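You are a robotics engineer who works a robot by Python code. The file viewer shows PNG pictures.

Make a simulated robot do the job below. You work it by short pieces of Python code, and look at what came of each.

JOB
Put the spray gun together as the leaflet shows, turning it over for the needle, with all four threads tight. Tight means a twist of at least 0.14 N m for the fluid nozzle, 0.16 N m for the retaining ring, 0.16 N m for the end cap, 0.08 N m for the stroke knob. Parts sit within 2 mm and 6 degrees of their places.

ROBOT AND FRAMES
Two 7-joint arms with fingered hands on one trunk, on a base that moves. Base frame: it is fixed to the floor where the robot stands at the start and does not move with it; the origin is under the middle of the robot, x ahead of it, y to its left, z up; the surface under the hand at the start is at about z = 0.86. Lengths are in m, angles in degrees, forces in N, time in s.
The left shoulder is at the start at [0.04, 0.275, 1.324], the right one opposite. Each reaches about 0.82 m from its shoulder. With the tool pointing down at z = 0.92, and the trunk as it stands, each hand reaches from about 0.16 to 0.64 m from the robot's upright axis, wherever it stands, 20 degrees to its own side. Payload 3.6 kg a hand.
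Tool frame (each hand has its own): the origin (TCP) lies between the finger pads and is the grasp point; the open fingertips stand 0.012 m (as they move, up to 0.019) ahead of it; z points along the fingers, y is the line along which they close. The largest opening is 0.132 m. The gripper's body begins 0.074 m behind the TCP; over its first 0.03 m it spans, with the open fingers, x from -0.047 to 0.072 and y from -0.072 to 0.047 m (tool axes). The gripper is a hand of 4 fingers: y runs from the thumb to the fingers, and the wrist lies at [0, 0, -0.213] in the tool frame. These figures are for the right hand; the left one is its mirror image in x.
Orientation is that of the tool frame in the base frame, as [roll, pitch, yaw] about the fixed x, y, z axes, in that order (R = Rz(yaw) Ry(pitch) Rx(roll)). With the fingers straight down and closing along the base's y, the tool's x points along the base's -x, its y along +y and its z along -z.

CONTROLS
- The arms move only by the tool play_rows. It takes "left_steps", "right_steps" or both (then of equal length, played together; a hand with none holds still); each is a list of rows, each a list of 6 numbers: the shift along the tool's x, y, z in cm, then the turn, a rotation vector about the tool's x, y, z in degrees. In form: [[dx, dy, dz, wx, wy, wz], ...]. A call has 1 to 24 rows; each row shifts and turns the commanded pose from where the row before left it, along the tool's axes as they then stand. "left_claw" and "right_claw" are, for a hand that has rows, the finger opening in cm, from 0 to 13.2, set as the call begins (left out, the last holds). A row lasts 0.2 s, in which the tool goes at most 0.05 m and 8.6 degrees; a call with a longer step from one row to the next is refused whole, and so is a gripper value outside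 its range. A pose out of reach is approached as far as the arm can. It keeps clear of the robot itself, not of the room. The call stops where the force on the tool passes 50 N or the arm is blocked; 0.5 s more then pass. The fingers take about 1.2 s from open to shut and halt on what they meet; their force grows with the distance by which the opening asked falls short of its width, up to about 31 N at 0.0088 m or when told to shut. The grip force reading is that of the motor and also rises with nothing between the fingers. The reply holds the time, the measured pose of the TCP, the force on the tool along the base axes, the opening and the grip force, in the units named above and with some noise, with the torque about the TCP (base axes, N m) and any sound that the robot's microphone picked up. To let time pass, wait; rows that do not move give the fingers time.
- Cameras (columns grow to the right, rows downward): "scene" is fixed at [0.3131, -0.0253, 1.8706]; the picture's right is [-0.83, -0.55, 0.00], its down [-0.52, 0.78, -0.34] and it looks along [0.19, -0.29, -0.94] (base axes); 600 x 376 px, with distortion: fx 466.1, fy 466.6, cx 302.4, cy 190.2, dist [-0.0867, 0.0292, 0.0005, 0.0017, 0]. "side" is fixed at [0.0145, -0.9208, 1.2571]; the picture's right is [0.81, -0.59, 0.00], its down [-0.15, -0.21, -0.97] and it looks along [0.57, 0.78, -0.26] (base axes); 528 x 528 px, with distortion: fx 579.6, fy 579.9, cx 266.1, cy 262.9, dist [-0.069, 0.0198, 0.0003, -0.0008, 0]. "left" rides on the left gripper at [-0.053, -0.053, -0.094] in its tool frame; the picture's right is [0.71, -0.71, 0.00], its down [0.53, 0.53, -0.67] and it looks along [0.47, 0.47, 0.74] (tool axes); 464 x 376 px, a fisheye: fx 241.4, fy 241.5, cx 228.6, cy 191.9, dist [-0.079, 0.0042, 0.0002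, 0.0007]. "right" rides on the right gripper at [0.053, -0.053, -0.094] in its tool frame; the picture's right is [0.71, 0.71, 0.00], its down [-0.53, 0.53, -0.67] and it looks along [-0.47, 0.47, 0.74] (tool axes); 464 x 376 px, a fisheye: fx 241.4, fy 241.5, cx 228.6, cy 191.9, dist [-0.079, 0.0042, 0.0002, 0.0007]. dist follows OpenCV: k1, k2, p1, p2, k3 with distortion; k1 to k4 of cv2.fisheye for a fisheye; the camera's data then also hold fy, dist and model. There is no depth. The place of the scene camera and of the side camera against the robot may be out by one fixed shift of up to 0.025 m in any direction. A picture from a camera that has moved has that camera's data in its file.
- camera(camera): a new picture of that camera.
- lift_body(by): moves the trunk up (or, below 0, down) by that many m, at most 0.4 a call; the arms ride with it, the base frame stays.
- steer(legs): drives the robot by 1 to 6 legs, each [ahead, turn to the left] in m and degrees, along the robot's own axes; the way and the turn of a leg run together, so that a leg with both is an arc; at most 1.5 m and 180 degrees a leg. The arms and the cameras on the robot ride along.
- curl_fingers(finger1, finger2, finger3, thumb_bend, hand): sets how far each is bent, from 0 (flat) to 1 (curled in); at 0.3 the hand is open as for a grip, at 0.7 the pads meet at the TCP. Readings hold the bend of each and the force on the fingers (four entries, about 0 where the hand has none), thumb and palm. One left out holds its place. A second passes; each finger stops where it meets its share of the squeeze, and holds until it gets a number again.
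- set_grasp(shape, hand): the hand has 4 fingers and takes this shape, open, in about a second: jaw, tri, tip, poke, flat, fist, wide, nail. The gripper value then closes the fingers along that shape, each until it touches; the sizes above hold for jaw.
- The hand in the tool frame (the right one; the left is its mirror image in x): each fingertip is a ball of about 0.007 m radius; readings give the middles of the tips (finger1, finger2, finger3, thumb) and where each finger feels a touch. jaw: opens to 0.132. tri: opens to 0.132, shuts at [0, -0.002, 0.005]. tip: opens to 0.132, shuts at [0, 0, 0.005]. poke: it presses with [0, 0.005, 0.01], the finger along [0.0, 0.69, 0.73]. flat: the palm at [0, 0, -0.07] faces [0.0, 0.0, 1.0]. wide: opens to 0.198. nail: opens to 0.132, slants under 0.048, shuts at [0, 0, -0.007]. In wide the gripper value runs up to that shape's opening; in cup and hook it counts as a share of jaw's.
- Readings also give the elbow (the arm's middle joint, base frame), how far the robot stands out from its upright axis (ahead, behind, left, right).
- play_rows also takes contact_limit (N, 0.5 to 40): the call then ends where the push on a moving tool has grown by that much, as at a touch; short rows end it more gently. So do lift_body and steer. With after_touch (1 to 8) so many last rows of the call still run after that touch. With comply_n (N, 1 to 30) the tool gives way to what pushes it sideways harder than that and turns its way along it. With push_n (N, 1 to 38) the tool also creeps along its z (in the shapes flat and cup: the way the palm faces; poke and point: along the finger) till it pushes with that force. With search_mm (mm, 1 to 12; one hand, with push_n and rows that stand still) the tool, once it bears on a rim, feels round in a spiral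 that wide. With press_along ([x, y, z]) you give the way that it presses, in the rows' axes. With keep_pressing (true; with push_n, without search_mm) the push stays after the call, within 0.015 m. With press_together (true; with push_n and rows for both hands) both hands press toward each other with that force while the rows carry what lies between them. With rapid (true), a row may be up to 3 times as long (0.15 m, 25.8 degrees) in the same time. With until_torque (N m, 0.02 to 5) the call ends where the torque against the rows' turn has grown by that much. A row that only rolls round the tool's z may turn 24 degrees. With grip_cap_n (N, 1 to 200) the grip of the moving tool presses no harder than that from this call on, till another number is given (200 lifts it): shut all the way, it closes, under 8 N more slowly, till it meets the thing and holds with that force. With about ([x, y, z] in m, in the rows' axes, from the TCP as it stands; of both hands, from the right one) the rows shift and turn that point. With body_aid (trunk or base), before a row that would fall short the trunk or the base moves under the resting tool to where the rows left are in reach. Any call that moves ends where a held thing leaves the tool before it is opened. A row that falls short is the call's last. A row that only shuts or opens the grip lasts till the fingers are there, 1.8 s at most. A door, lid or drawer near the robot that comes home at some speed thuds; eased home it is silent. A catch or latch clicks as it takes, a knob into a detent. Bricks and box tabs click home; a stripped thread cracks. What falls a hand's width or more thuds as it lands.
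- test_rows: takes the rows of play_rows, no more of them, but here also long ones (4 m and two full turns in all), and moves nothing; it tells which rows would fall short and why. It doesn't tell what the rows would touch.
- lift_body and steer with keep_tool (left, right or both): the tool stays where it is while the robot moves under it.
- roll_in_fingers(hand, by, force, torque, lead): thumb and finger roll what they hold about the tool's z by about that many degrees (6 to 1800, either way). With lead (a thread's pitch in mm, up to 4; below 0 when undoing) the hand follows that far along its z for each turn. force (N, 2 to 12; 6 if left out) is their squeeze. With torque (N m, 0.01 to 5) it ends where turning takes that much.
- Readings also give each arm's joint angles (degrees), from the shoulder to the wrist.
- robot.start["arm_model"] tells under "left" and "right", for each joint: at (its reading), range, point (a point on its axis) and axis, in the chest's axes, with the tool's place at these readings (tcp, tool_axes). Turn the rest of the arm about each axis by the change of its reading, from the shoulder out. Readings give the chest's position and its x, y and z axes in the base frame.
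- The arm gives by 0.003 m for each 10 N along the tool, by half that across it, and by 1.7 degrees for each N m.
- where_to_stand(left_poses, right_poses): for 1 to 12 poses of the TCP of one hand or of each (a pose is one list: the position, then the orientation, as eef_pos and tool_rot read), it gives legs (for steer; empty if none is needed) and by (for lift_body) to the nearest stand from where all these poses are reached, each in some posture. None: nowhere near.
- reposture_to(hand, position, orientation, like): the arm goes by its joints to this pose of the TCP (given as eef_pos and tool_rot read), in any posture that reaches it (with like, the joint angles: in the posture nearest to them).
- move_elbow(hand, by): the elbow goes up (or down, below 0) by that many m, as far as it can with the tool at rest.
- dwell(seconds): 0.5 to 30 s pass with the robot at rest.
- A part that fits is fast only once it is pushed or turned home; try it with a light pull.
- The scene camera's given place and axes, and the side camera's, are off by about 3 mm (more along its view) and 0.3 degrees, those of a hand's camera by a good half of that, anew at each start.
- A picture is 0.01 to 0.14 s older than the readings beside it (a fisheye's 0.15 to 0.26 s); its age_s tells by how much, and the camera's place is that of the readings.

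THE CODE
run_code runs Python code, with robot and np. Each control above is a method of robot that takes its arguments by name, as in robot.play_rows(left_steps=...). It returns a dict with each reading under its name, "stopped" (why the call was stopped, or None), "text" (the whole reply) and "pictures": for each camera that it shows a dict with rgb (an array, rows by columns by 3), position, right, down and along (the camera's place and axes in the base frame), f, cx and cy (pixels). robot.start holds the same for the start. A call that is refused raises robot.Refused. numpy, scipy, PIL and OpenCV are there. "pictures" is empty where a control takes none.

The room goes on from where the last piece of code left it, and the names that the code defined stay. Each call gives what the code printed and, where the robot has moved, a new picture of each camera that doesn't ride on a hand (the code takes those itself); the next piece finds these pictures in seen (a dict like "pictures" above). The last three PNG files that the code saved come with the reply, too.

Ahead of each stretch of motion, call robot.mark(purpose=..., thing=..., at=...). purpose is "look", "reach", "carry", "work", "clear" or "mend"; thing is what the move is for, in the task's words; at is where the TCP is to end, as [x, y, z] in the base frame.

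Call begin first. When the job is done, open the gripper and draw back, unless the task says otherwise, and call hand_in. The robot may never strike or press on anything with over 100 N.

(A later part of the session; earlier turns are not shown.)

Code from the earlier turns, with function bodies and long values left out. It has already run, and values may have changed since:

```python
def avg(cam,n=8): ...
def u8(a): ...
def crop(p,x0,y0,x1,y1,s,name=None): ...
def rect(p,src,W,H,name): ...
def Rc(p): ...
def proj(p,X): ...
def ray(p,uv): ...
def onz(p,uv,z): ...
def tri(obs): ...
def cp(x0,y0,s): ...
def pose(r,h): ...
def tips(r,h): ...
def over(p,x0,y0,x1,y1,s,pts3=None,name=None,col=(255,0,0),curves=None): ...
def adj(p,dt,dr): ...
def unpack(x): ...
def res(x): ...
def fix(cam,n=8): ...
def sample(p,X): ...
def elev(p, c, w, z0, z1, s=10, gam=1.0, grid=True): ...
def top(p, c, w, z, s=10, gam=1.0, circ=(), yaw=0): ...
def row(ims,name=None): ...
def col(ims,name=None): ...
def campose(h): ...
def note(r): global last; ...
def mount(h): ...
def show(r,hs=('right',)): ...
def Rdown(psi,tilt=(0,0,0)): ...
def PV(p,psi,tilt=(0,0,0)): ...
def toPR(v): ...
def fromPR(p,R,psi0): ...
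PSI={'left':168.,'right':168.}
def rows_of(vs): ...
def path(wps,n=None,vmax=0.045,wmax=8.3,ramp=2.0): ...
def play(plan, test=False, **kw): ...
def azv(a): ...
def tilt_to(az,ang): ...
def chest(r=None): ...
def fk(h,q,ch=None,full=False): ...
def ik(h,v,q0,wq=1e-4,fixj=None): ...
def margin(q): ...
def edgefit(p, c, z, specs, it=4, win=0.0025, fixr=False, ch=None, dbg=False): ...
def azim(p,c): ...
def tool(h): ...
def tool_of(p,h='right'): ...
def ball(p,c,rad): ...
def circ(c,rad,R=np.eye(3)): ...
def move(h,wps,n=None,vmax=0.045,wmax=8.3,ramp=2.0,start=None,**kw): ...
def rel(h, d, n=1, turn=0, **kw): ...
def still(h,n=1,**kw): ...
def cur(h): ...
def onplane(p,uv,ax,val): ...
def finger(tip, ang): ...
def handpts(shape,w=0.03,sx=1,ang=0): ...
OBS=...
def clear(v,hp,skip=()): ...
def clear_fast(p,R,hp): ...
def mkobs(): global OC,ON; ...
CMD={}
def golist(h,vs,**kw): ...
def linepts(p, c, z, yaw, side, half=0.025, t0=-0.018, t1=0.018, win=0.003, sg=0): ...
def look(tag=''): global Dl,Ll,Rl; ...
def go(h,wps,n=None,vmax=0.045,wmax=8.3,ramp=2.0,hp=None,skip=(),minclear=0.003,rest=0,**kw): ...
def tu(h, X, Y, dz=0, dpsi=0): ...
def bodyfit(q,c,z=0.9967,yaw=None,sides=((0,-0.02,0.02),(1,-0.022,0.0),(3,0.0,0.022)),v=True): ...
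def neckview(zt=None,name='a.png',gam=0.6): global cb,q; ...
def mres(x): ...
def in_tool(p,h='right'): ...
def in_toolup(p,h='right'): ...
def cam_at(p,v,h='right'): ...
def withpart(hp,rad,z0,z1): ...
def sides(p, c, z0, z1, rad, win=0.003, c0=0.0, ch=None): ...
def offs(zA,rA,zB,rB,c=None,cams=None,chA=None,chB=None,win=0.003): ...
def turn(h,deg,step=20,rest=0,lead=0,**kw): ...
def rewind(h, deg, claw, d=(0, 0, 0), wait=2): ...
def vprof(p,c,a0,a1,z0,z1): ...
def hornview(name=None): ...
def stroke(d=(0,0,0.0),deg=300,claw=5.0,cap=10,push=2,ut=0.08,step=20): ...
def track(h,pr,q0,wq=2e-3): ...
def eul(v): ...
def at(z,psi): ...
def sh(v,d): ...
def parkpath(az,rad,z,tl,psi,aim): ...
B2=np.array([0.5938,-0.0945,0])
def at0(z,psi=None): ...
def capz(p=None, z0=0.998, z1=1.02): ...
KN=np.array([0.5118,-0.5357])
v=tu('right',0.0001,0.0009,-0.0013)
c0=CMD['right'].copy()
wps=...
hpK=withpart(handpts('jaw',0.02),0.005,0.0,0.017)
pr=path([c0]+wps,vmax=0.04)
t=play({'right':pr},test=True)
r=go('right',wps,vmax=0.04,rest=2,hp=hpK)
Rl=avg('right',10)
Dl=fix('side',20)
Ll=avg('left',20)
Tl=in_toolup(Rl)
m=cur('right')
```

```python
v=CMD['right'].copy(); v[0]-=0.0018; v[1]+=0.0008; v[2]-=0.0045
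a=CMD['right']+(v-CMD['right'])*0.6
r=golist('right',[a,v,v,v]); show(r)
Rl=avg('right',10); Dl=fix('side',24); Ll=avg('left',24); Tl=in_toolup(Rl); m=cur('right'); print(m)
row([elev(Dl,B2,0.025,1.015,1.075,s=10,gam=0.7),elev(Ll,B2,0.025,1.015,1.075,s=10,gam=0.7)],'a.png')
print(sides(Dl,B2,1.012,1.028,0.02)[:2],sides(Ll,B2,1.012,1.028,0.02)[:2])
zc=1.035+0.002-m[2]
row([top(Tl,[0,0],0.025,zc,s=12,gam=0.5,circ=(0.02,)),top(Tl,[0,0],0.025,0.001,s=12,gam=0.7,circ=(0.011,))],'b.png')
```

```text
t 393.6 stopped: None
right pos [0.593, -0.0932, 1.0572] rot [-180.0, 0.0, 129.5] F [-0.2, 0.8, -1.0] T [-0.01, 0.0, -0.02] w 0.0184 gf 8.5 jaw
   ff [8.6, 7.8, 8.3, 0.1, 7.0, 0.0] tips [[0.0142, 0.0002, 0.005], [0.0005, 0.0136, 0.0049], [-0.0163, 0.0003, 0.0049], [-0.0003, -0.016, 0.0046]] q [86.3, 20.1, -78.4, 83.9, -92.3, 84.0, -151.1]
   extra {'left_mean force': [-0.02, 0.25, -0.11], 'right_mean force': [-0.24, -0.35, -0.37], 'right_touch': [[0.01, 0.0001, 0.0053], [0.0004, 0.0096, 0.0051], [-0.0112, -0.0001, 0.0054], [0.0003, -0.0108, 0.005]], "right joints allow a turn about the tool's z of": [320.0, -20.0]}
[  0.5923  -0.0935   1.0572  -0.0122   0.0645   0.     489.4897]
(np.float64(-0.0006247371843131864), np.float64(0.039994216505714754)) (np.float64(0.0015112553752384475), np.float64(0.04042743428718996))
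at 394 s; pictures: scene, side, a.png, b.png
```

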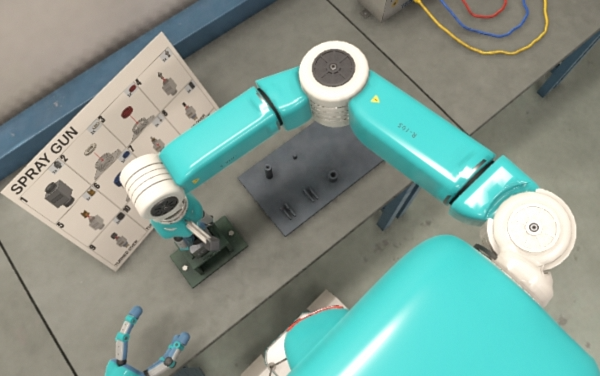

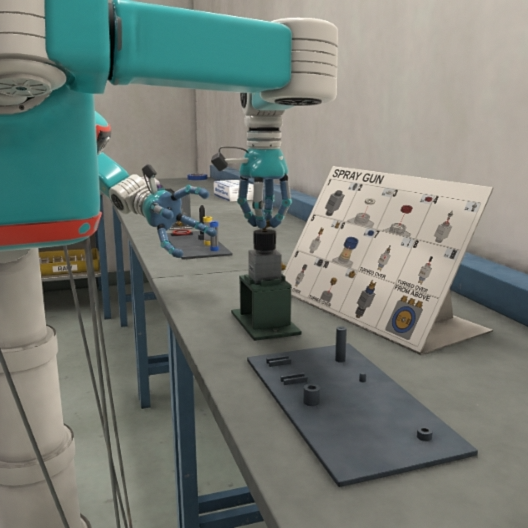

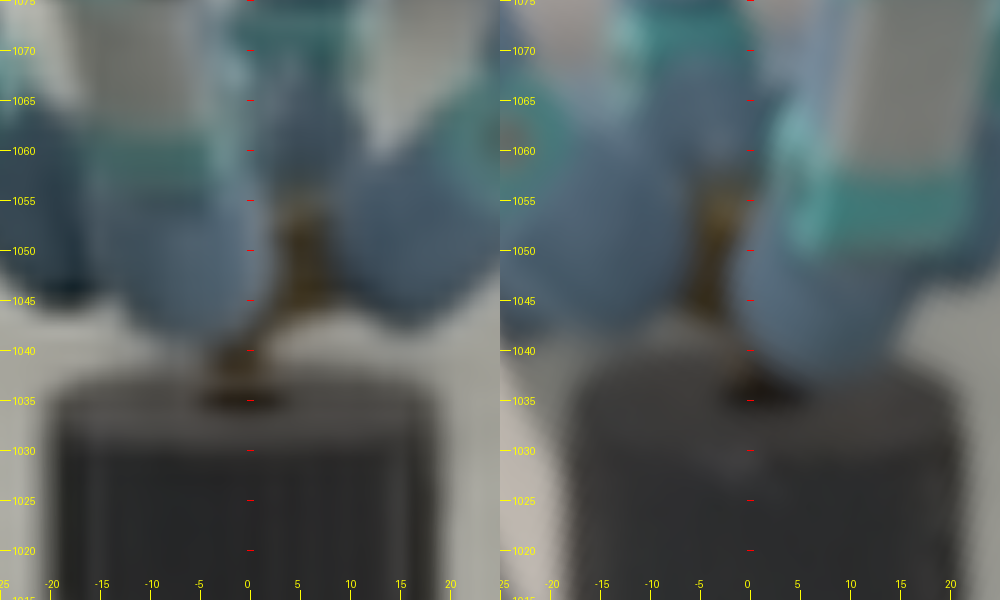

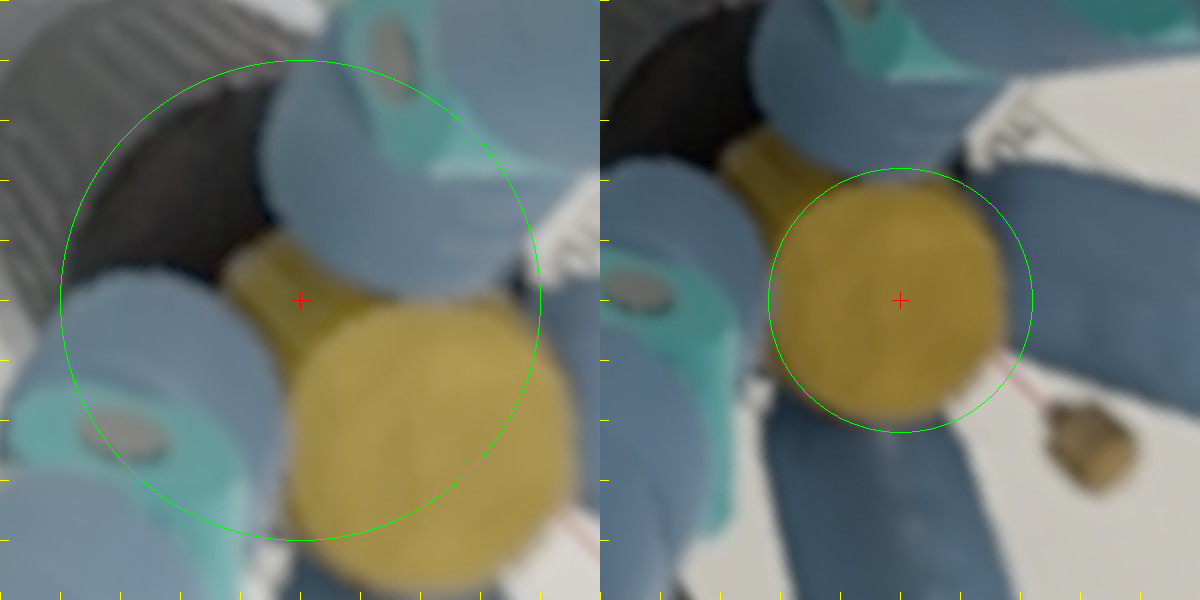

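```python
v=CMD['right'].copy(); v[0]+=0.0008; v[1]+=0.0001; z0=v[2]
vs=[]
for dz in np.r_[0.0003,np.arange(0.0013,0.0115,0.001)]:
    w=v.copy(); w[2]=z0-dz; vs.append(w)
r=golist('right',vs,contact_limit=3); show(r)
if r['stopped']: CMD['right'][:2]=v[:2]; CMD['right'][3:]=v[3:]
Rl=avg('right',10); Dl=fix('side',24); Ll=avg('left',24); Tl=in_toolup(Rl); m=cur('right'); print(m)
row([elev(Dl,B2,0.025,1.015,1.075,s=10,gam=0.7),elev(Ll,B2,0.025,1.015,1.075,s=10,gam=0.7)],'a.png')
zc=1.035+0.002-m[2]
row([top(Tl,[0,0],0.025,zc,s=12,gam=0.5,circ=(0.02,)),top(Tl,[0,0],0.025,0.001,s=12,gam=0.7,circ=(0.011,))],'b.png')
```

```text
STOP: stopped in row 10 (right hand): the force on the tool changed by as much as was asked; the commanded pose now lies on the row's line, as far along as the tool got
t 396.1 stopped: stopped in row 10 (right hand): the force on the tool changed by as much as was asked; the commanded pose now lies on the row's line, as far along as the tool got
right pos [0.5922, -0.0933, 1.0522] rot [-180.0, 0.0, 129.5] F [1.6, -0.5, -0.3] T [-0.02, 0.01, -0.02] w 0.0187 gf 8.9 jaw
   ff [8.7, 8.0, 9.1, 0.1, 7.4, 0.0] tips [[0.0142, 0.0002, 0.005], [0.0004, 0.0157, 0.0049], [-0.0163, 0.0003, 0.0049], [-0.0002, -0.0157, 0.0055]] q [85.9, 19.8, -78.7, 83.5, -92.7, 83.6, -151.2]
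   extra {'right_touch': [[0.0108, 0.0, 0.0049], [-0.0005, 0.0093, 0.0048], [-0.0118, -0.0009, 0.0056], [0.0002, -0.0113, 0.005]], "right joints allow a turn about the tool's z of": [320.0, -20.0], 'stopped in row 10 (right hand)': "the force on the tool changed by as much as was asked; the commanded pose now lies on the row's line, as far along as the tool got"}
[  0.5924  -0.0937   1.0525  -0.0353   0.0759   0.     489.5109]
at 396 s; pictures: scene, side, a.png, b.png
```

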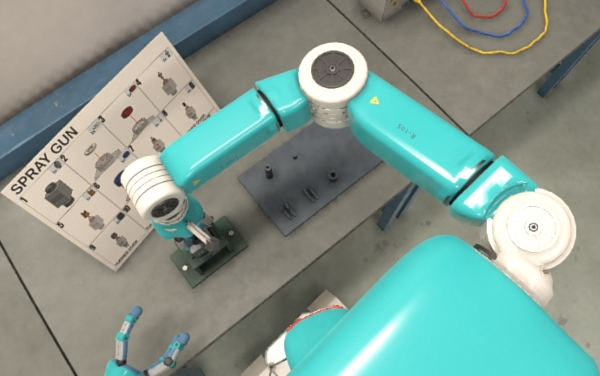

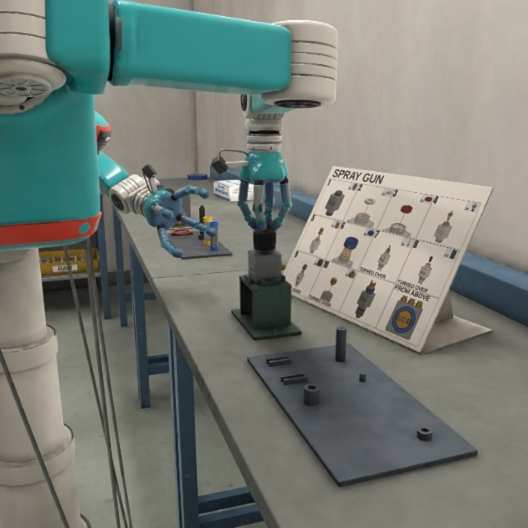

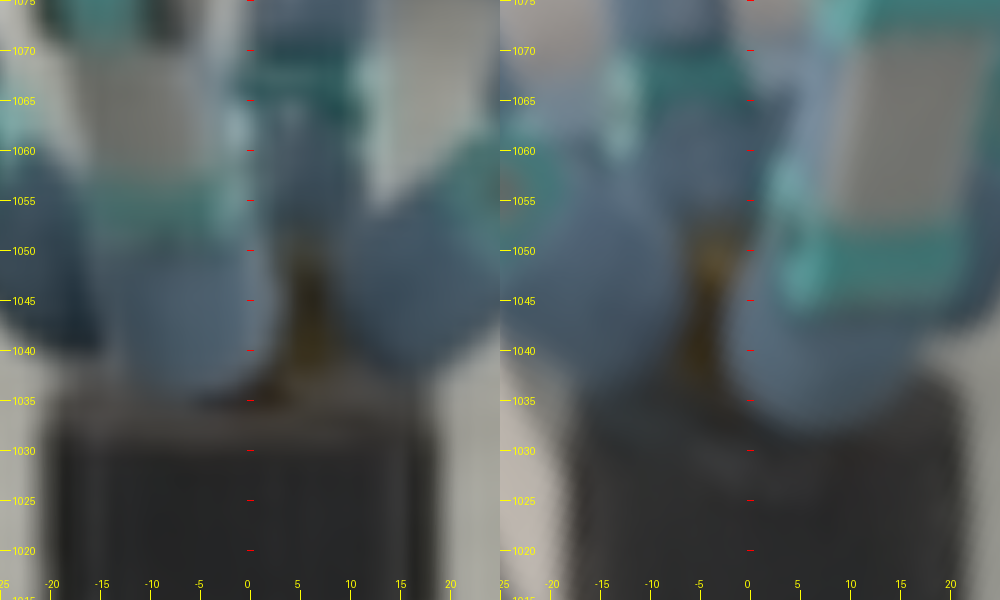

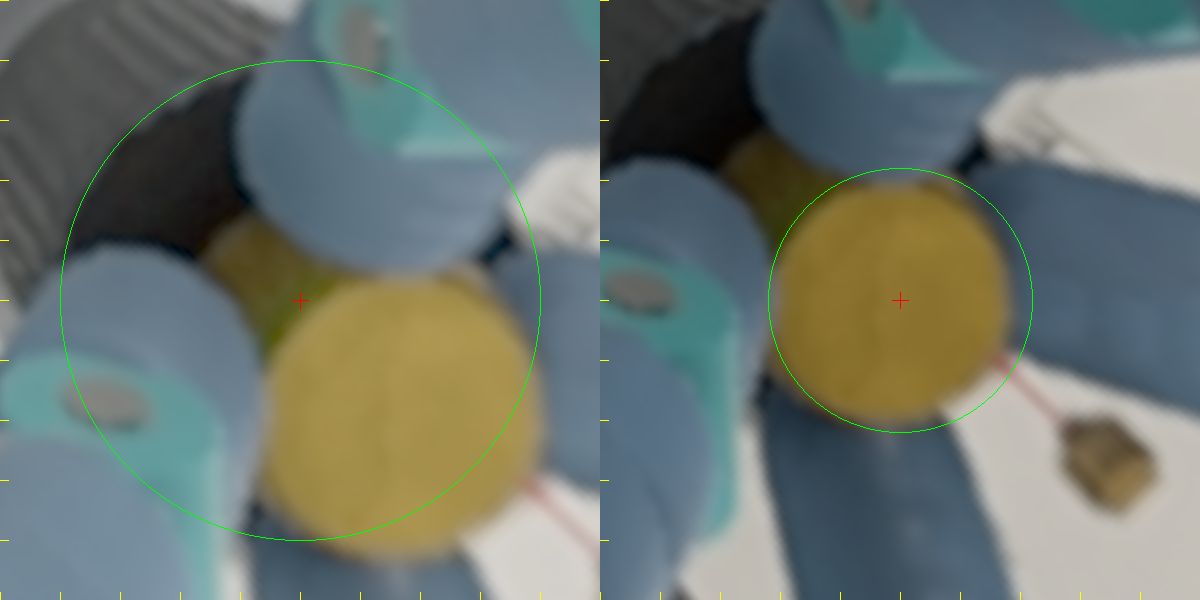

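```python
robot.mark(purpose='work',thing='stroke knob',at=[float(B2[0]),float(B2[1]),1.05])
rel('right',[0.0004,-0.0001,0],1); CMD['right'][:2]+=[0.0004,-0.0001]
r=turn('right',300,step=14,rest=2,push_n=2,until_torque=0.07); show(r)
Rl=avg('right',10); Dl=fix('side',24); Ll=avg('left',24); Tl=in_toolup(Rl); m=cur('right'); print(m)
row([elev(Dl,B2,0.025,1.015,1.075,s=10,gam=0.7),elev(Ll,B2,0.025,1.015,1.075,s=10,gam=0.7),top(Tl,[0,0],0.025,0.001,s=12,gam=0.7,circ=(0.011,))],'a.png')
```

```text
turned 299.9 now [  0.5924  -0.0943   1.0513  -0.1161  -0.1095  -0.     189.73  ]
t 401.6 stopped: None
right pos [0.5926, -0.093, 1.0516] rot [-179.9, 0.1, -170.2] F [-1.4, 0.0, 0.6] T [0.04, 0.03, 0.0] w 0.0203 gf 8.8 jaw
   ff [8.5, 8.1, 7.7, 0.0, 7.9, 0.1] tips [[0.0145, 0.0002, 0.0051], [-0.0001, 0.0145, 0.0058], [-0.0148, 0.0, 0.0045], [-0.0009, -0.0147, 0.0039]] q [81.6, 18.7, -73.3, 83.5, -97.8, 88.3, 148.1]
   extra {'left_mean force': [-0.05, 0.17, -0.24], 'right_mean force': [-0.8, -0.81, 1.18], 'right_touch': [[0.0099, 0.0004, 0.0058], [0.0, 0.0105, 0.0047], [-0.0109, -0.0001, 0.0051], [-0.0003, -0.0111, 0.0041]], "right joints allow a turn about the tool's z of": [20.0, -320.0]}
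[  0.5924  -0.0943   1.0513  -0.1161  -0.1095  -0.     189.73  ]
at 402 s; pictures: scene, side, a.png
```

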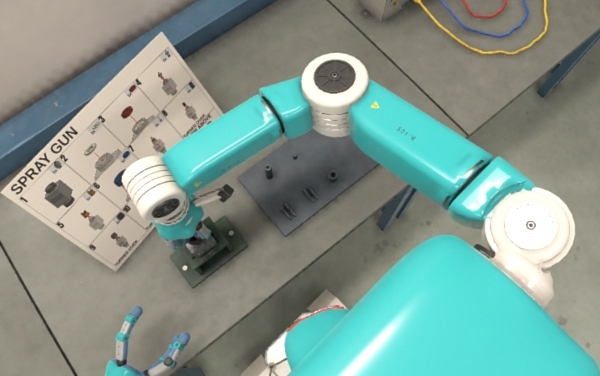

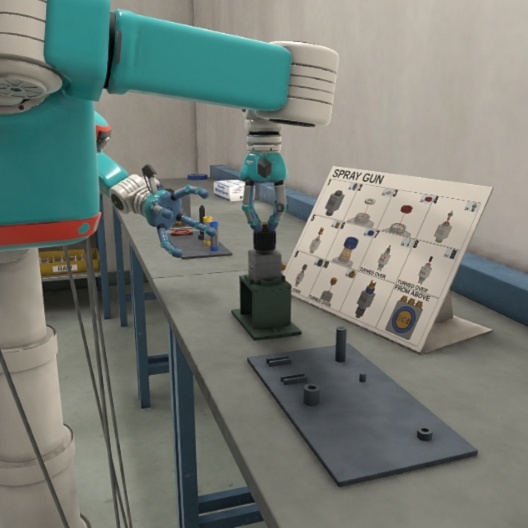

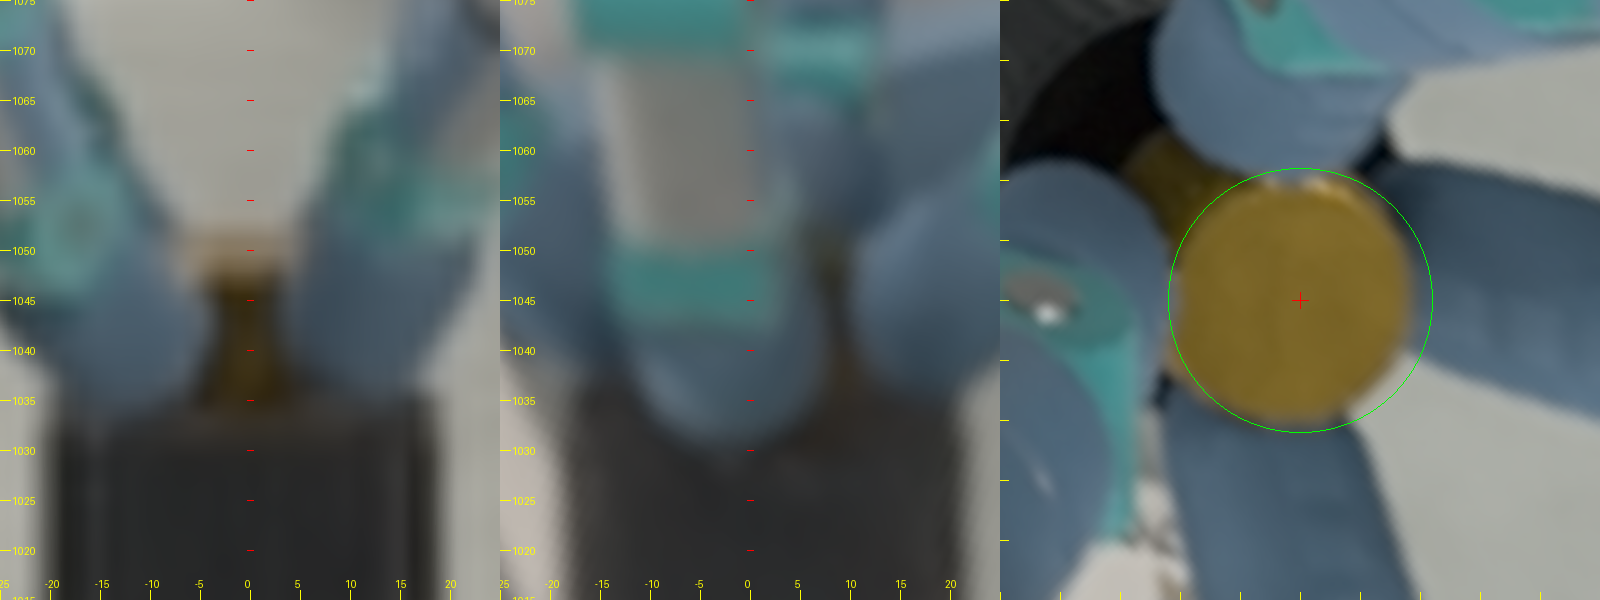

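```python
r=rewind('right',300,3.4,(0,-0.0001,0.0006)); show(r)
Rl=avg('right',10); Dl=fix('side',24); Ll=avg('left',24); Tl=in_toolup(Rl); m=cur('right'); print(m)
row([elev(Dl,B2,0.025,1.015,1.075,s=10,gam=0.6),elev(Ll,B2,0.025,1.015,1.075,s=10,gam=0.6),top(Tl,[0,0],0.025,0.0,s=12,gam=0.7,circ=(0.011,))],'a.png')
```

```text
t 405.9 stopped: None
right pos [0.5928, -0.0929, 1.0519] rot [-180.0, -0.1, 129.5] F [-0.1, -0.7, 0.1] T [-0.02, 0.02, -0.01] w 0.033 gf 0.1 jaw
   ff [0.1, 0.1, 0.1, 0.1, 0.0, 0.0] tips [[0.0235, 0.0, 0.004], [0.0002, 0.0228, 0.0057], [-0.0237, 0.001, 0.0054], [-0.0006, -0.0236, 0.0053]] q [86.8, 20.1, -80.2, 83.6, -91.5, 82.2, -151.3]
   extra {"right joints allow a turn about the tool's z of": [320.0, -20.0]}
[  0.5922  -0.093    1.0518   0.1242   0.113    0.     489.5213]
at 406 s; pictures: scene, side, a.png
```

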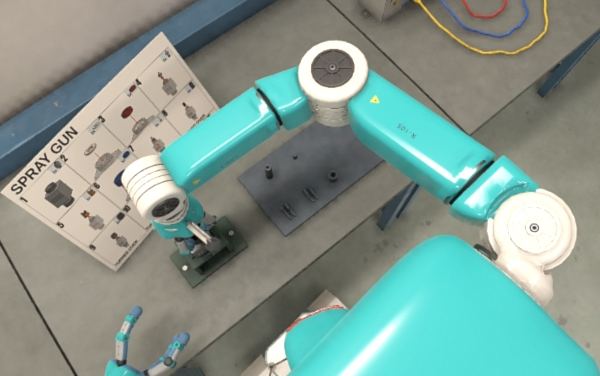

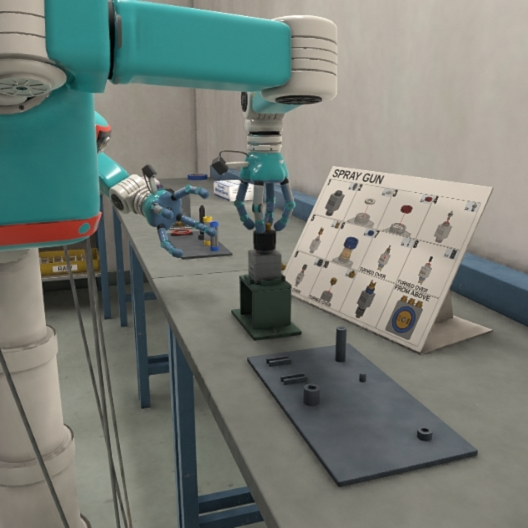

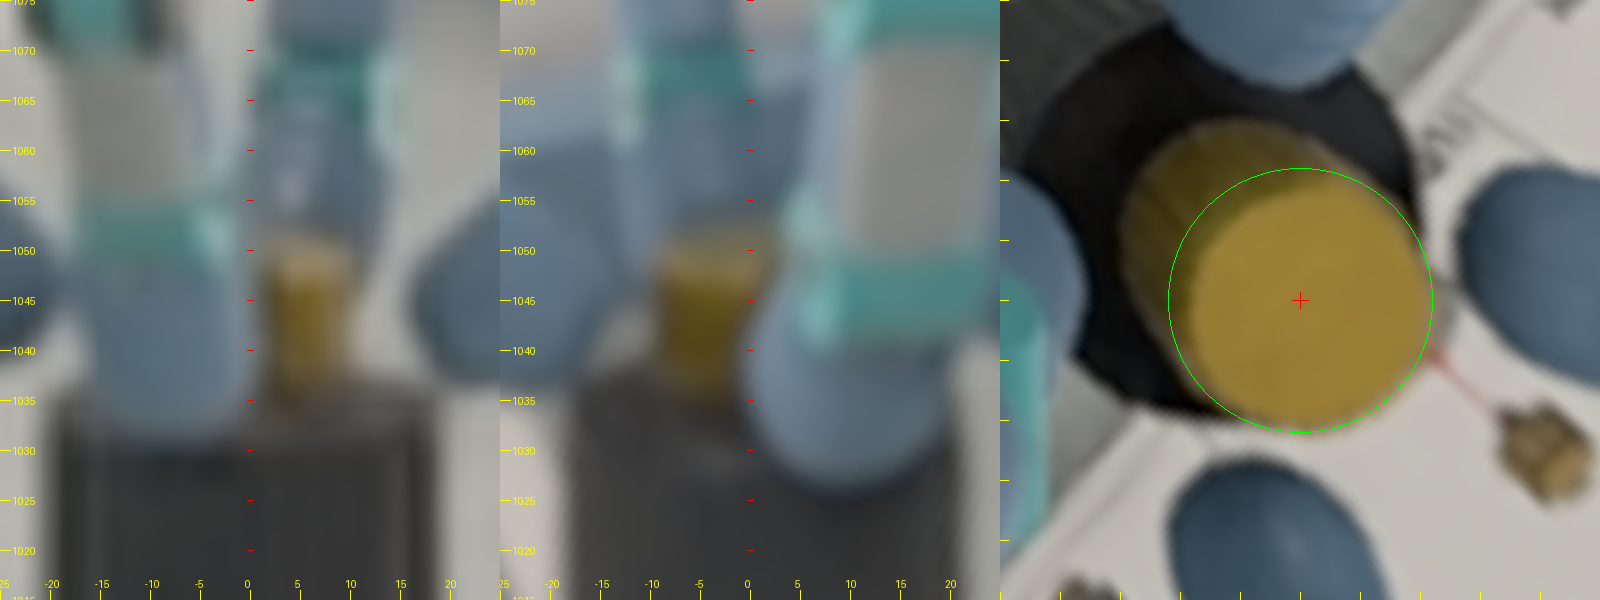

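```python
v=tu('right',-0.0006,-0.0008)
r=golist('right',[v,v,v],right_claw=0,grip_cap_n=9); print(r['right_gripper_width'],r['right_finger forces'],r['right_wrist_force'],r.get('right_touch'))
r=turn('right',300,step=14,rest=2,lead=0.0004,until_torque=0.06); show(r)
Rl=avg('right',10); Dl=fix('side',24); Ll=avg('left',24); Tl=in_toolup(Rl); m=cur('right'); print(m)
row([elev(Dl,B2,0.025,1.015,1.075,s=10,gam=0.6),elev(Ll,B2,0.025,1.015,1.075,s=10,gam=0.6),top(Tl,[0,0],0.025,0.0,s=12,gam=0.7,circ=(0.011,))],'a.png')
```

```text
0.0171 [2.5, 2.3, 2.3, 0.0, 3.1, 0.0] [-2.0, 0.0, -0.3] [[0.0107, 0.0004, 0.0057], [-0.0001, 0.0104, 0.0056], [-0.011, -0.0002, 0.0059], [-0.0003, -0.0113, 0.0064]]
turned 299.9 now [  0.5933  -0.0952   1.0504  -0.1051   0.0504   0.     189.4635]
t 412.3 stopped: None
right pos [0.5933, -0.0943, 1.0507] rot [-179.9, -0.1, -170.5] F [-1.6, -0.9, -0.6] T [-0.02, 0.0, -0.01] w 0.0166 gf 9.5 jaw
   ff [8.8, 7.6, 7.3, 0.1, 9.9, 0.0] tips [[0.0149, -0.0004, 0.0046], [-0.0009, 0.0143, 0.0046], [-0.0154, 0.0001, 0.0053], [-0.0003, -0.0139, 0.0059]] q [82.7, 19.0, -74.4, 83.4, -96.4, 87.4, 148.4]
   extra {'left_mean force': [-0.3, -0.18, 0.27], 'right_mean force': [-1.02, -1.28, -0.1], 'right_touch': [[0.0111, 0.0004, 0.0051], [-0.0003, 0.0114, 0.0052], [-0.0112, 0.0004, 0.0052], [0.0002, -0.0119, 0.0056]], "right joints allow a turn about the tool's z of": [20.0, -320.0]}
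[  0.5933  -0.0952   1.0504  -0.1051   0.0504   0.     189.4635]
at 412 s; pictures: scene, side, a.png
```

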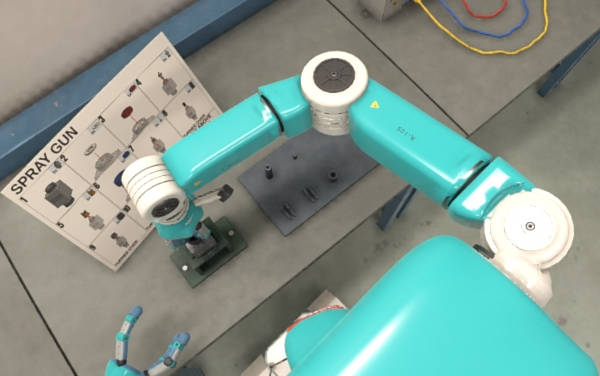

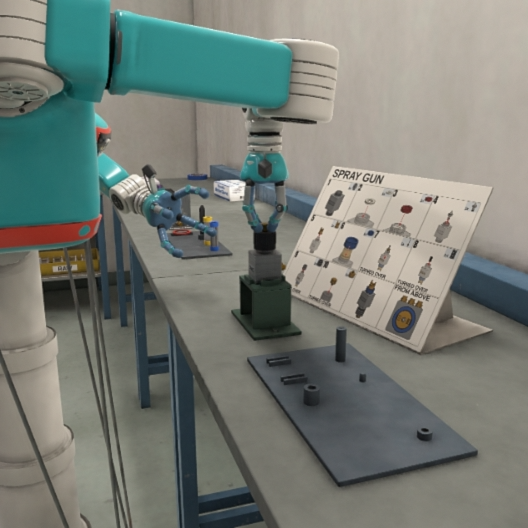

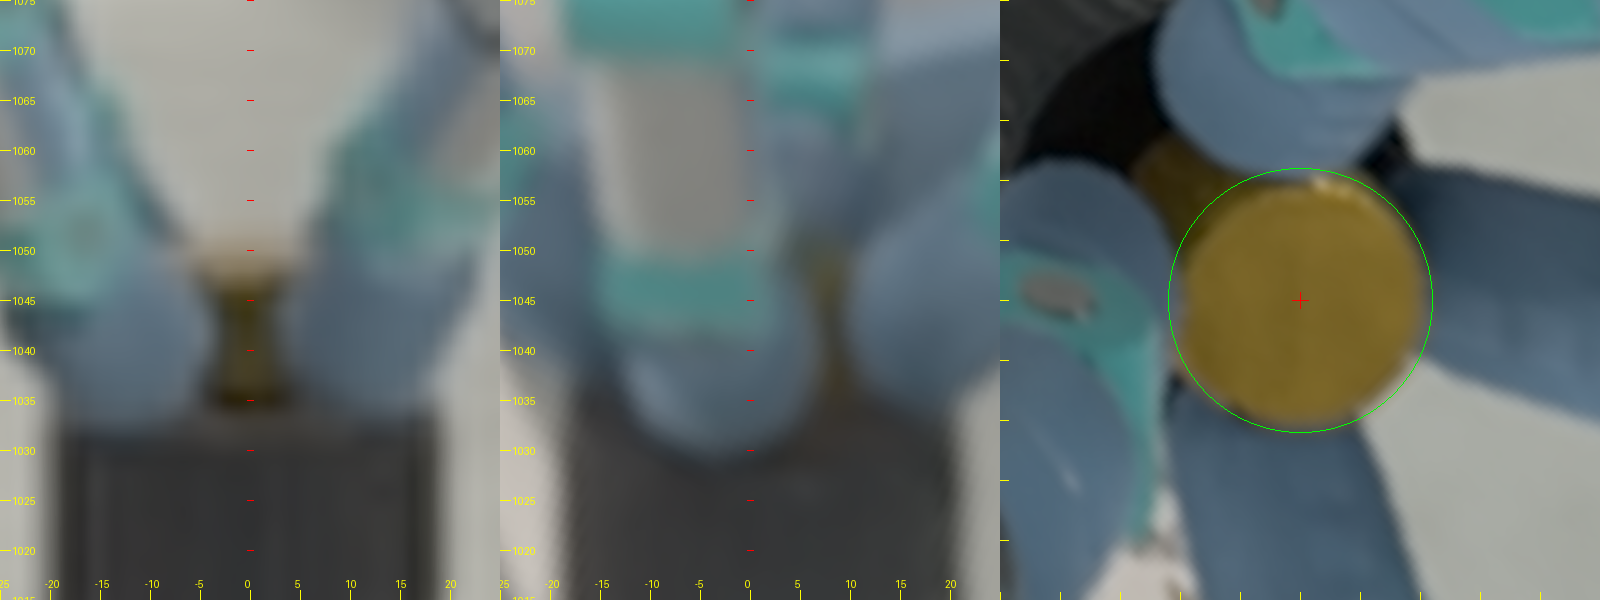

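```python
def kstroke(d):
    rewind('right',300,3.4,d)
    r=still('right',4,right_claw=0,grip_cap_n=9); print('grip w',r['right_gripper_width'],r['right_finger forces'],r['right_wrist_force'])
    r=turn('right',300,step=13,rest=1,until_torque=0.06)
    print(r['stopped'],r['right_wrist_torque'],r['right_wrist_force'],r['right_gripper_width'],r['right_finger forces'])
    return r
ims=[]
for d in [(-0.0004,0,0.0003),(0,0,0)]:
    r=kstroke(d)
    Rl=avg('right',10); Dl=fix('side',24); Tl=in_toolup(Rl)
    ims.append(row([elev(Dl,B2,0.025,1.015,1.075,s=8,gam=0.6),top(Tl,[0,0],0.025,0.0,s=9,gam=0.7,circ=(0.011,))]))
    if r['stopped']: break
show(r); row(ims,'a.png')
```

```text
grip w 0.017 [7.9, 7.0, 8.2, 0.1, 9.1, 0.1] [-2.0, -2.1, 0.1]
Traceback (most recent call last):
  File "code153", line 9, in <module>
    r=kstroke(d)
  File "code153", line 4, in kstroke
    r=turn('right',300,step=13,rest=1,until_torque=0.06)
  File "code65", line 6, in turn
    r=note(robot.play_rows(**{h+'_steps':rows},**kw))
           ~~~~~~~~~~~~~~~^^^^^^^^^^^^^^^^^^^^^^^^^^
Refused: the rows must be a list of 1 to 24 entries
at 418 s; pictures: scene, side
```

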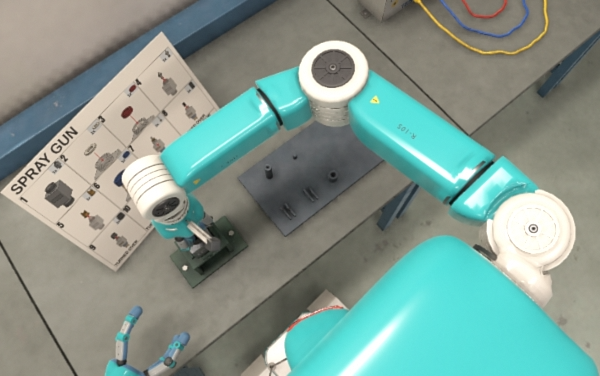

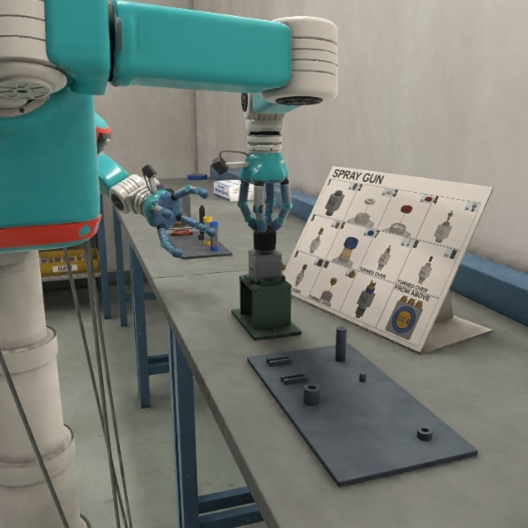

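```python
def kturn():
    r=turn('right',300,step=13.1,rest=1,until_torque=0.06)
    print(r['stopped'],r['right_wrist_torque'],r['right_wrist_force'],r['right_gripper_width'],r['right_finger forces']); return r
def kpic():
    global Rl,Dl,Tl
    Rl=avg('right',10); Dl=fix('side',24); Tl=in_toolup(Rl)
    return row([elev(Dl,B2,0.025,1.015,1.075,s=8,gam=0.6),top(Tl,[0,0],0.025,0.0,s=9,gam=0.7,circ=(0.011,))])
r=kturn(); ims=[kpic()]
if not r['stopped']:
    rewind('right',300,3.4,(-0.0003,-0.0003,0))
    r=still('right',4,right_claw=0,grip_cap_n=9); print('grip w',r['right_gripper_width'],r['right_finger forces'],r['right_wrist_force'])
    r=kturn(); ims.append(kpic())
show(r); row(ims,'a.png')
```

```text
turned 299.8 now [  0.5927  -0.0948   1.0506   0.1276  -0.0821   0.     189.5643]
None [-0.02, -0.02, 0.0] [0.1, -1.2, 1.1] 0.018 [8.0, 7.0, 8.8, 0.0, 8.5, 0.0]
grip w 0.0194 [8.4, 7.7, 8.2, 0.1, 6.6, 0.1] [-0.5, 0.1, 0.2]
turned 300.2 now [  0.5933  -0.0944   1.0503  -0.1012   0.0184   0.     189.3907]
None [0.0, 0.0, 0.06] [0.7, -1.2, -0.2] 0.0195 [8.3, 7.3, 8.9, 0.0, 6.8, 0.0]
t 435.9 stopped: None
right pos [0.5931, -0.093, 1.0511] rot [-179.9, -0.1, -170.6] F [0.7, -1.2, -0.2] T [0.0, 0.0, 0.06] w 0.0195 gf 9.3 jaw
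   ff [8.3, 7.3, 8.9, 0.0, 6.8, 0.0] tips [[0.0148, -0.0002, 0.0051], [0.0003, 0.0148, 0.0053], [-0.0147, -0.0004, 0.005], [0.0002, -0.0155, 0.0044]] q [81.3, 18.7, -73.9, 83.4, -98.0, 87.7, 148.4]
   extra {'right_touch': [[0.0111, 0.001, 0.0045], [-0.0012, 0.0109, 0.0054], [-0.011, -0.0013, 0.0051], [0.0005, -0.0112, 0.0041]], "right joints allow a turn about the tool's z of": [20.0, -320.0]}
at 436 s; pictures: scene, side, a.png
```

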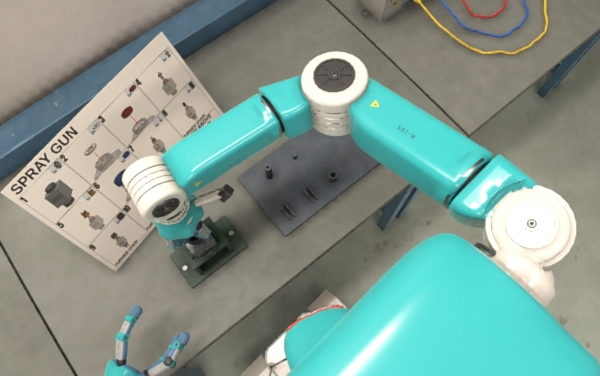

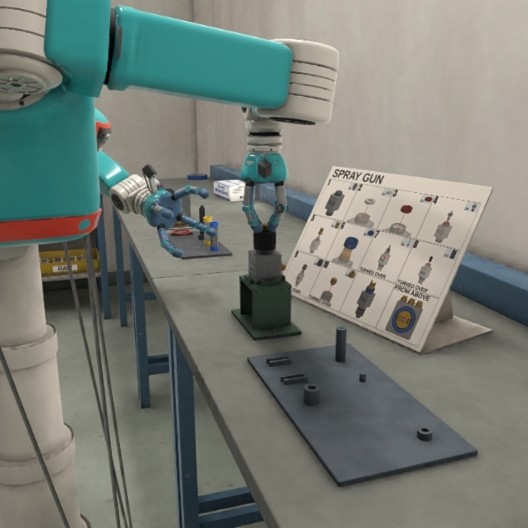

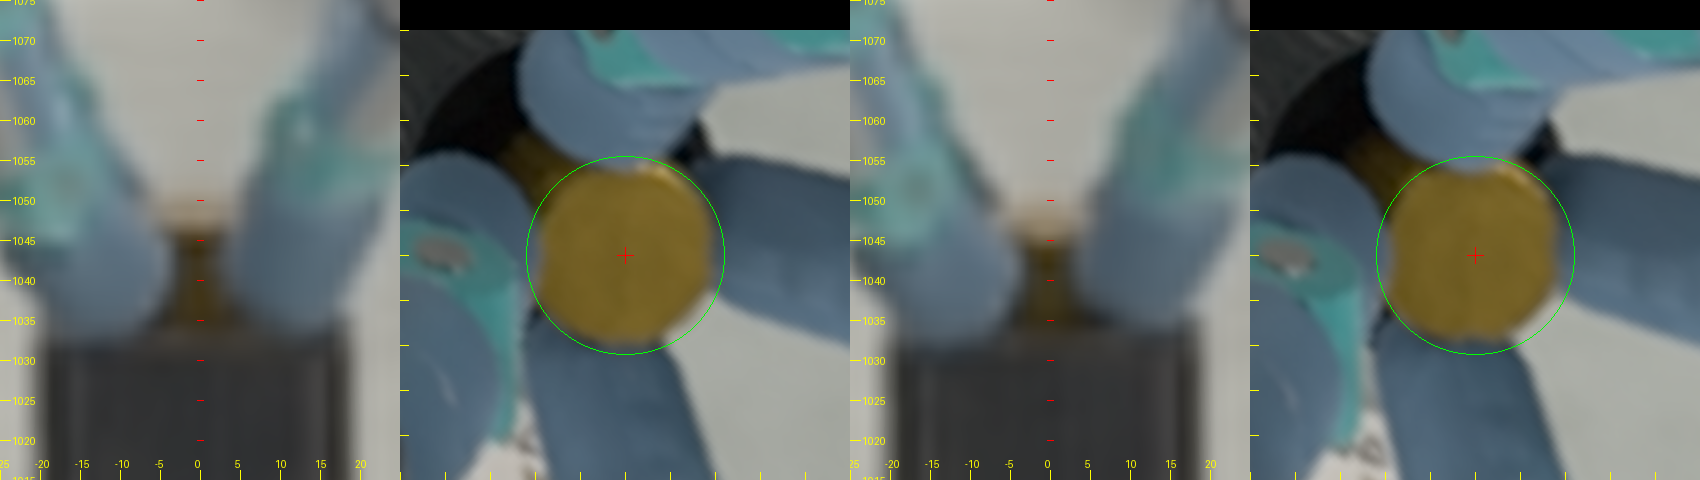

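```python
r=turn('right',16,step=2,rest=2,until_torque=0.12); print(r['stopped'],r['right_wrist_torque'],r['right_wrist_force']); show(r)
kpic().save('a.png')
```

```text
turned 15.7 now [  0.5924  -0.0939   1.0511   0.1164   0.0454   0.     173.6574]
None [0.02, 0.0, 0.05] [0.6, 0.2, -2.2]
t 439.0 stopped: None
right pos [0.5926, -0.0928, 1.0516] rot [179.8, 0.0, 173.7] F [0.6, 0.2, -2.2] T [0.02, 0.0, 0.05] w 0.0189 gf 8.9 jaw
   ff [8.1, 7.5, 8.5, 0.0, 6.4, 0.0] tips [[0.0148, -0.0002, 0.0051], [0.0003, 0.0148, 0.0053], [-0.0147, -0.0004, 0.005], [0.0002, -0.0155, 0.0044]] q [80.8, 18.7, -73.2, 83.6, -98.3, 88.2, 164.1]
   extra {'left_mean force': [0.14, 0.09, 0.07], 'right_mean force': [1.03, 0.0, -0.16], 'right_touch': [[0.0106, 0.0007, 0.0046], [-0.001, 0.0108, 0.0051], [-0.0112, -0.0013, 0.0053], [-0.0005, -0.0117, 0.0037]], "right joints allow a turn about the tool's z of": [10.0, -330.0]}
at 439 s; pictures: scene, side, a.png
```

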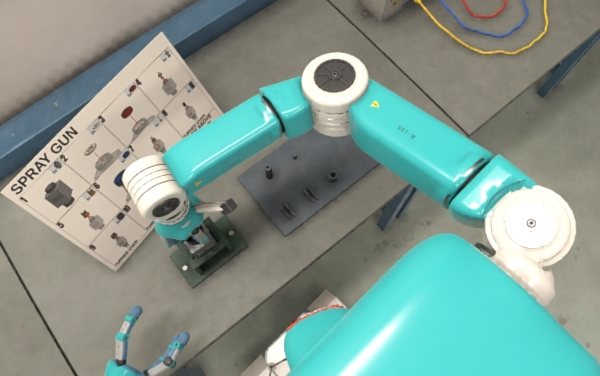

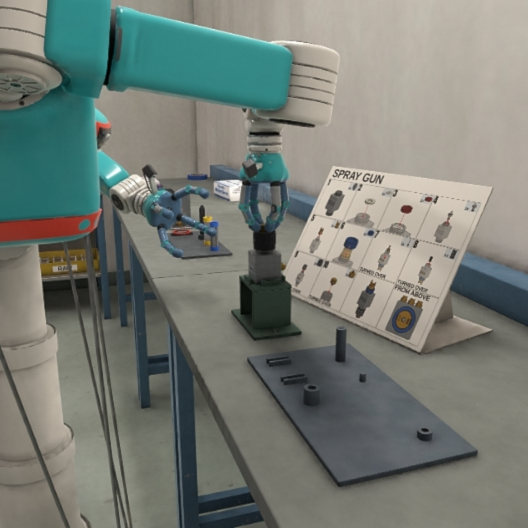

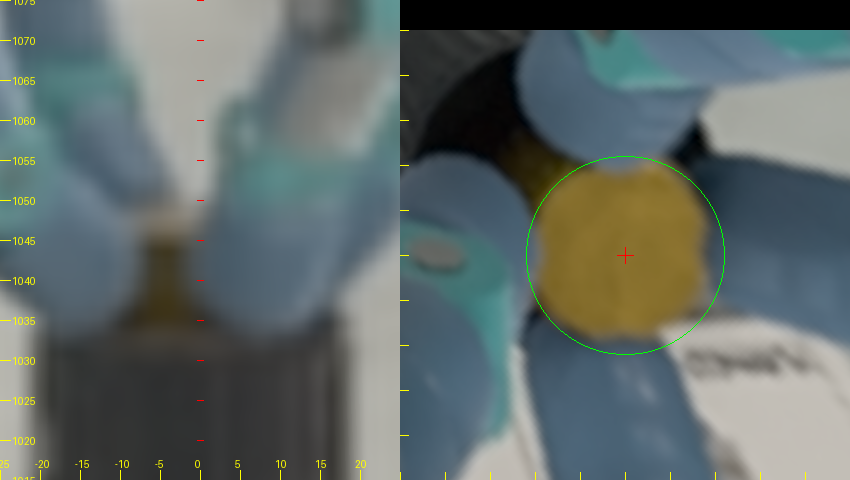

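```python
rewind('right',300,3.4,(0.0002,-0.0002,-0.0005))
r=still('right',4,right_claw=0,grip_cap_n=10); print('grip w',r['right_gripper_width'],r['right_finger forces'],r['right_wrist_force'],r['right_wrist_torque'],r.get('right_touch'))
r=turn('right',264,step=11,until_torque=0.075); print(r['stopped'],r['right_wrist_torque'],r['right_wrist_force']); show(r)
kpic().save('a.png')
```

```text
grip w 0.0192 [6.0, 6.5, 5.6, 0.0, 5.0, 0.0] [0.5, 0.7, 0.4] [0.01, 0.02, -0.02] [[0.0107, -0.0003, 0.0048], [0.0003, 0.0122, 0.0054], [-0.0117, -0.0001, 0.0044], [0.0003, -0.0116, 0.0036]]
turned 220.5 now [  0.5928  -0.0942   1.0496   0.1731   0.133    0.     253.0781]
stopped in row 22 (right hand): the torque grew by the amount asked; the commanded pose is now the measured one [-0.02, 0.0, -0.08] [0.5, -0.5, 0.9]
t 450.6 stopped: stopped in row 22 (right hand): the torque grew by the amount asked; the commanded pose is now the measured one
right pos [0.5931, -0.0939, 1.0503] rot [179.8, 0.1, -106.9] F [0.5, -0.5, 0.9] T [-0.02, 0.0, -0.08] w 0.0192 gf 10.4 jaw
   ff [8.9, 9.3, 8.7, 0.1, 8.3, 0.0] tips [[0.015, 0.0001, 0.0049], [-0.0003, 0.0151, 0.005], [-0.0141, 0.0006, 0.0052], [-0.0003, -0.0149, 0.0036]] q [82.0, 18.9, -75.8, 83.1, -96.7, 85.8, 84.6]
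   extra {'right_touch': [[0.0111, -0.0004, 0.0044], [0.0, 0.0107, 0.0049], [-0.0109, -0.0002, 0.0057], [-0.0001, -0.0117, 0.0039]], "right joints allow a turn about the tool's z of": [90.0, -250.0], 'stopped in row 22 (right hand)': 'the torque grew by the amount asked; the commanded pose is now the measured one'}
at 451 s; pictures: scene, side, a.png
```

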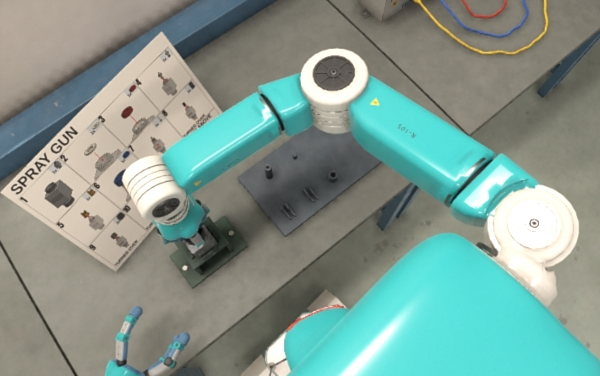

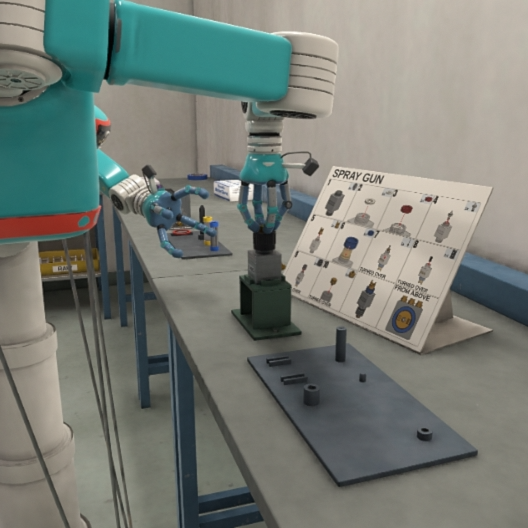

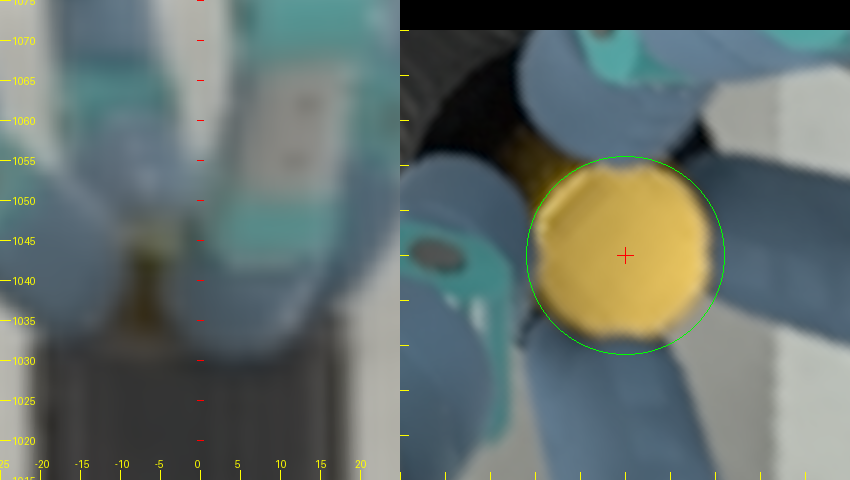

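```python
r=turn('right',40,step=2,until_torque=0.2); print(r['stopped'],r['right_wrist_torque'],r['right_wrist_force'])
r=still('right',1); print(r['right_wrist_torque'],r['right_wrist_force'],r['right_finger forces']); show(r)
```

```text
turned 15.4 now [  0.5933  -0.0949   1.0495   0.169    0.2467   0.     237.6851]
stopped in row 10 (right hand): the torque grew by the amount asked; the commanded pose is now the measured one [-0.03, -0.02, 0.12] [2.3, -1.2, 1.2]
[0.01, -0.04, 0.11] [1.7, -0.6, 1.8] [9.5, 8.7, 9.1, 0.0, 9.1, 0.1]
t 454.4 stopped: None
right pos [0.5934, -0.0944, 1.0502] rot [179.7, 0.0, -122.4] F [1.7, -0.6, 1.8] T [0.01, -0.04, 0.11] w 0.0197 gf 9.7 jaw
   ff [9.5, 8.7, 9.1, 0.0, 9.1, 0.1] tips [[0.015, 0.0001, 0.0049], [-0.0003, 0.0151, 0.005], [-0.0141, 0.0006, 0.0052], [-0.0003, -0.0149, 0.0036]] q [81.6, 18.8, -75.3, 82.9, -96.9, 86.2, 99.8]
   extra {'left_mean force': [-0.05, 0.14, -0.17], 'right_mean force': [1.96, -0.19, 2.15], 'right_touch': [[0.011, 0.0002, 0.0046], [-0.0011, 0.0111, 0.0051], [-0.0108, -0.0002, 0.005], [0.0008, -0.0106, 0.0044]], "right joints allow a turn about the tool's z of": [70.0, -270.0]}
at 454 s; pictures: scene, side
```

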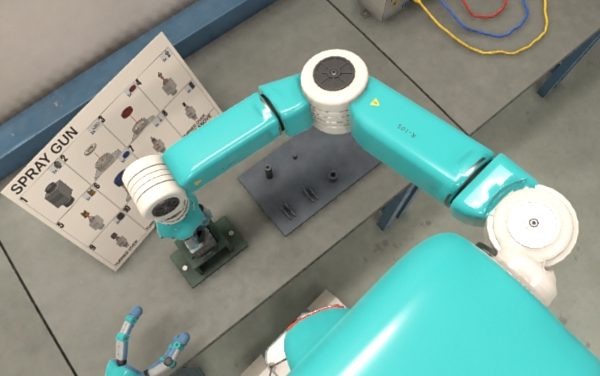

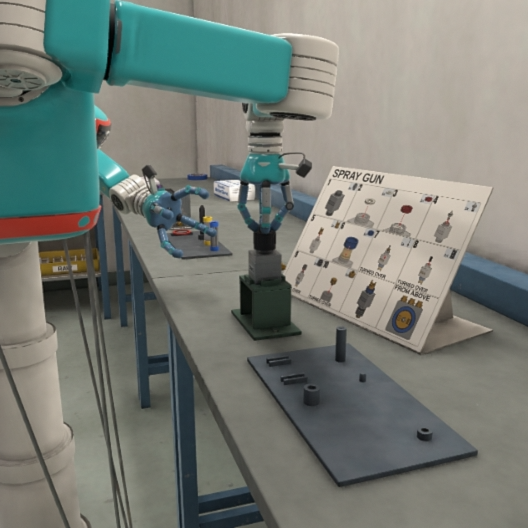

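```python
r=note(robot.play_rows(right_steps=[[0,0,-0.02,0,0,1.0]]*3+[[0,0,0,0,0,1.0]]+[[0]*6]*2)); PSI['right']-=4; show(r)
r=still('right',1); print(r['right_wrist_torque'],r['right_wrist_force'])
```

```text
t 456.1 stopped: None
right pos [0.5934, -0.0943, 1.0503] rot [179.6, -0.1, -126.3] F [2.0, -0.1, 0.4] T [0.04, -0.02, 0.19] w 0.0195 gf 10.4 jaw
   ff [9.2, 8.9, 9.2, 0.0, 9.3, 0.1] tips [[0.0147, -0.0002, 0.004], [-0.0003, 0.0151, 0.005], [-0.0141, 0.0006, 0.0052], [-0.0003, -0.0149, 0.0036]] q [81.6, 18.8, -75.1, 82.9, -97.0, 86.3, 103.7]
   extra {'left_mean force': [0.01, -0.28, 0.0], 'right_mean force': [2.09, -0.29, -0.28], 'right_touch': [[0.0111, -0.0002, 0.0048], [-0.0008, 0.0108, 0.0054], [-0.0105, -0.0006, 0.0053], [0.0004, -0.0105, 0.0043]], "right joints allow a turn about the tool's z of": [70.0, -270.0]}
[0.03, -0.07, 0.15] [1.0, -1.6, 0.3]
at 457 s; pictures: scene, side
```

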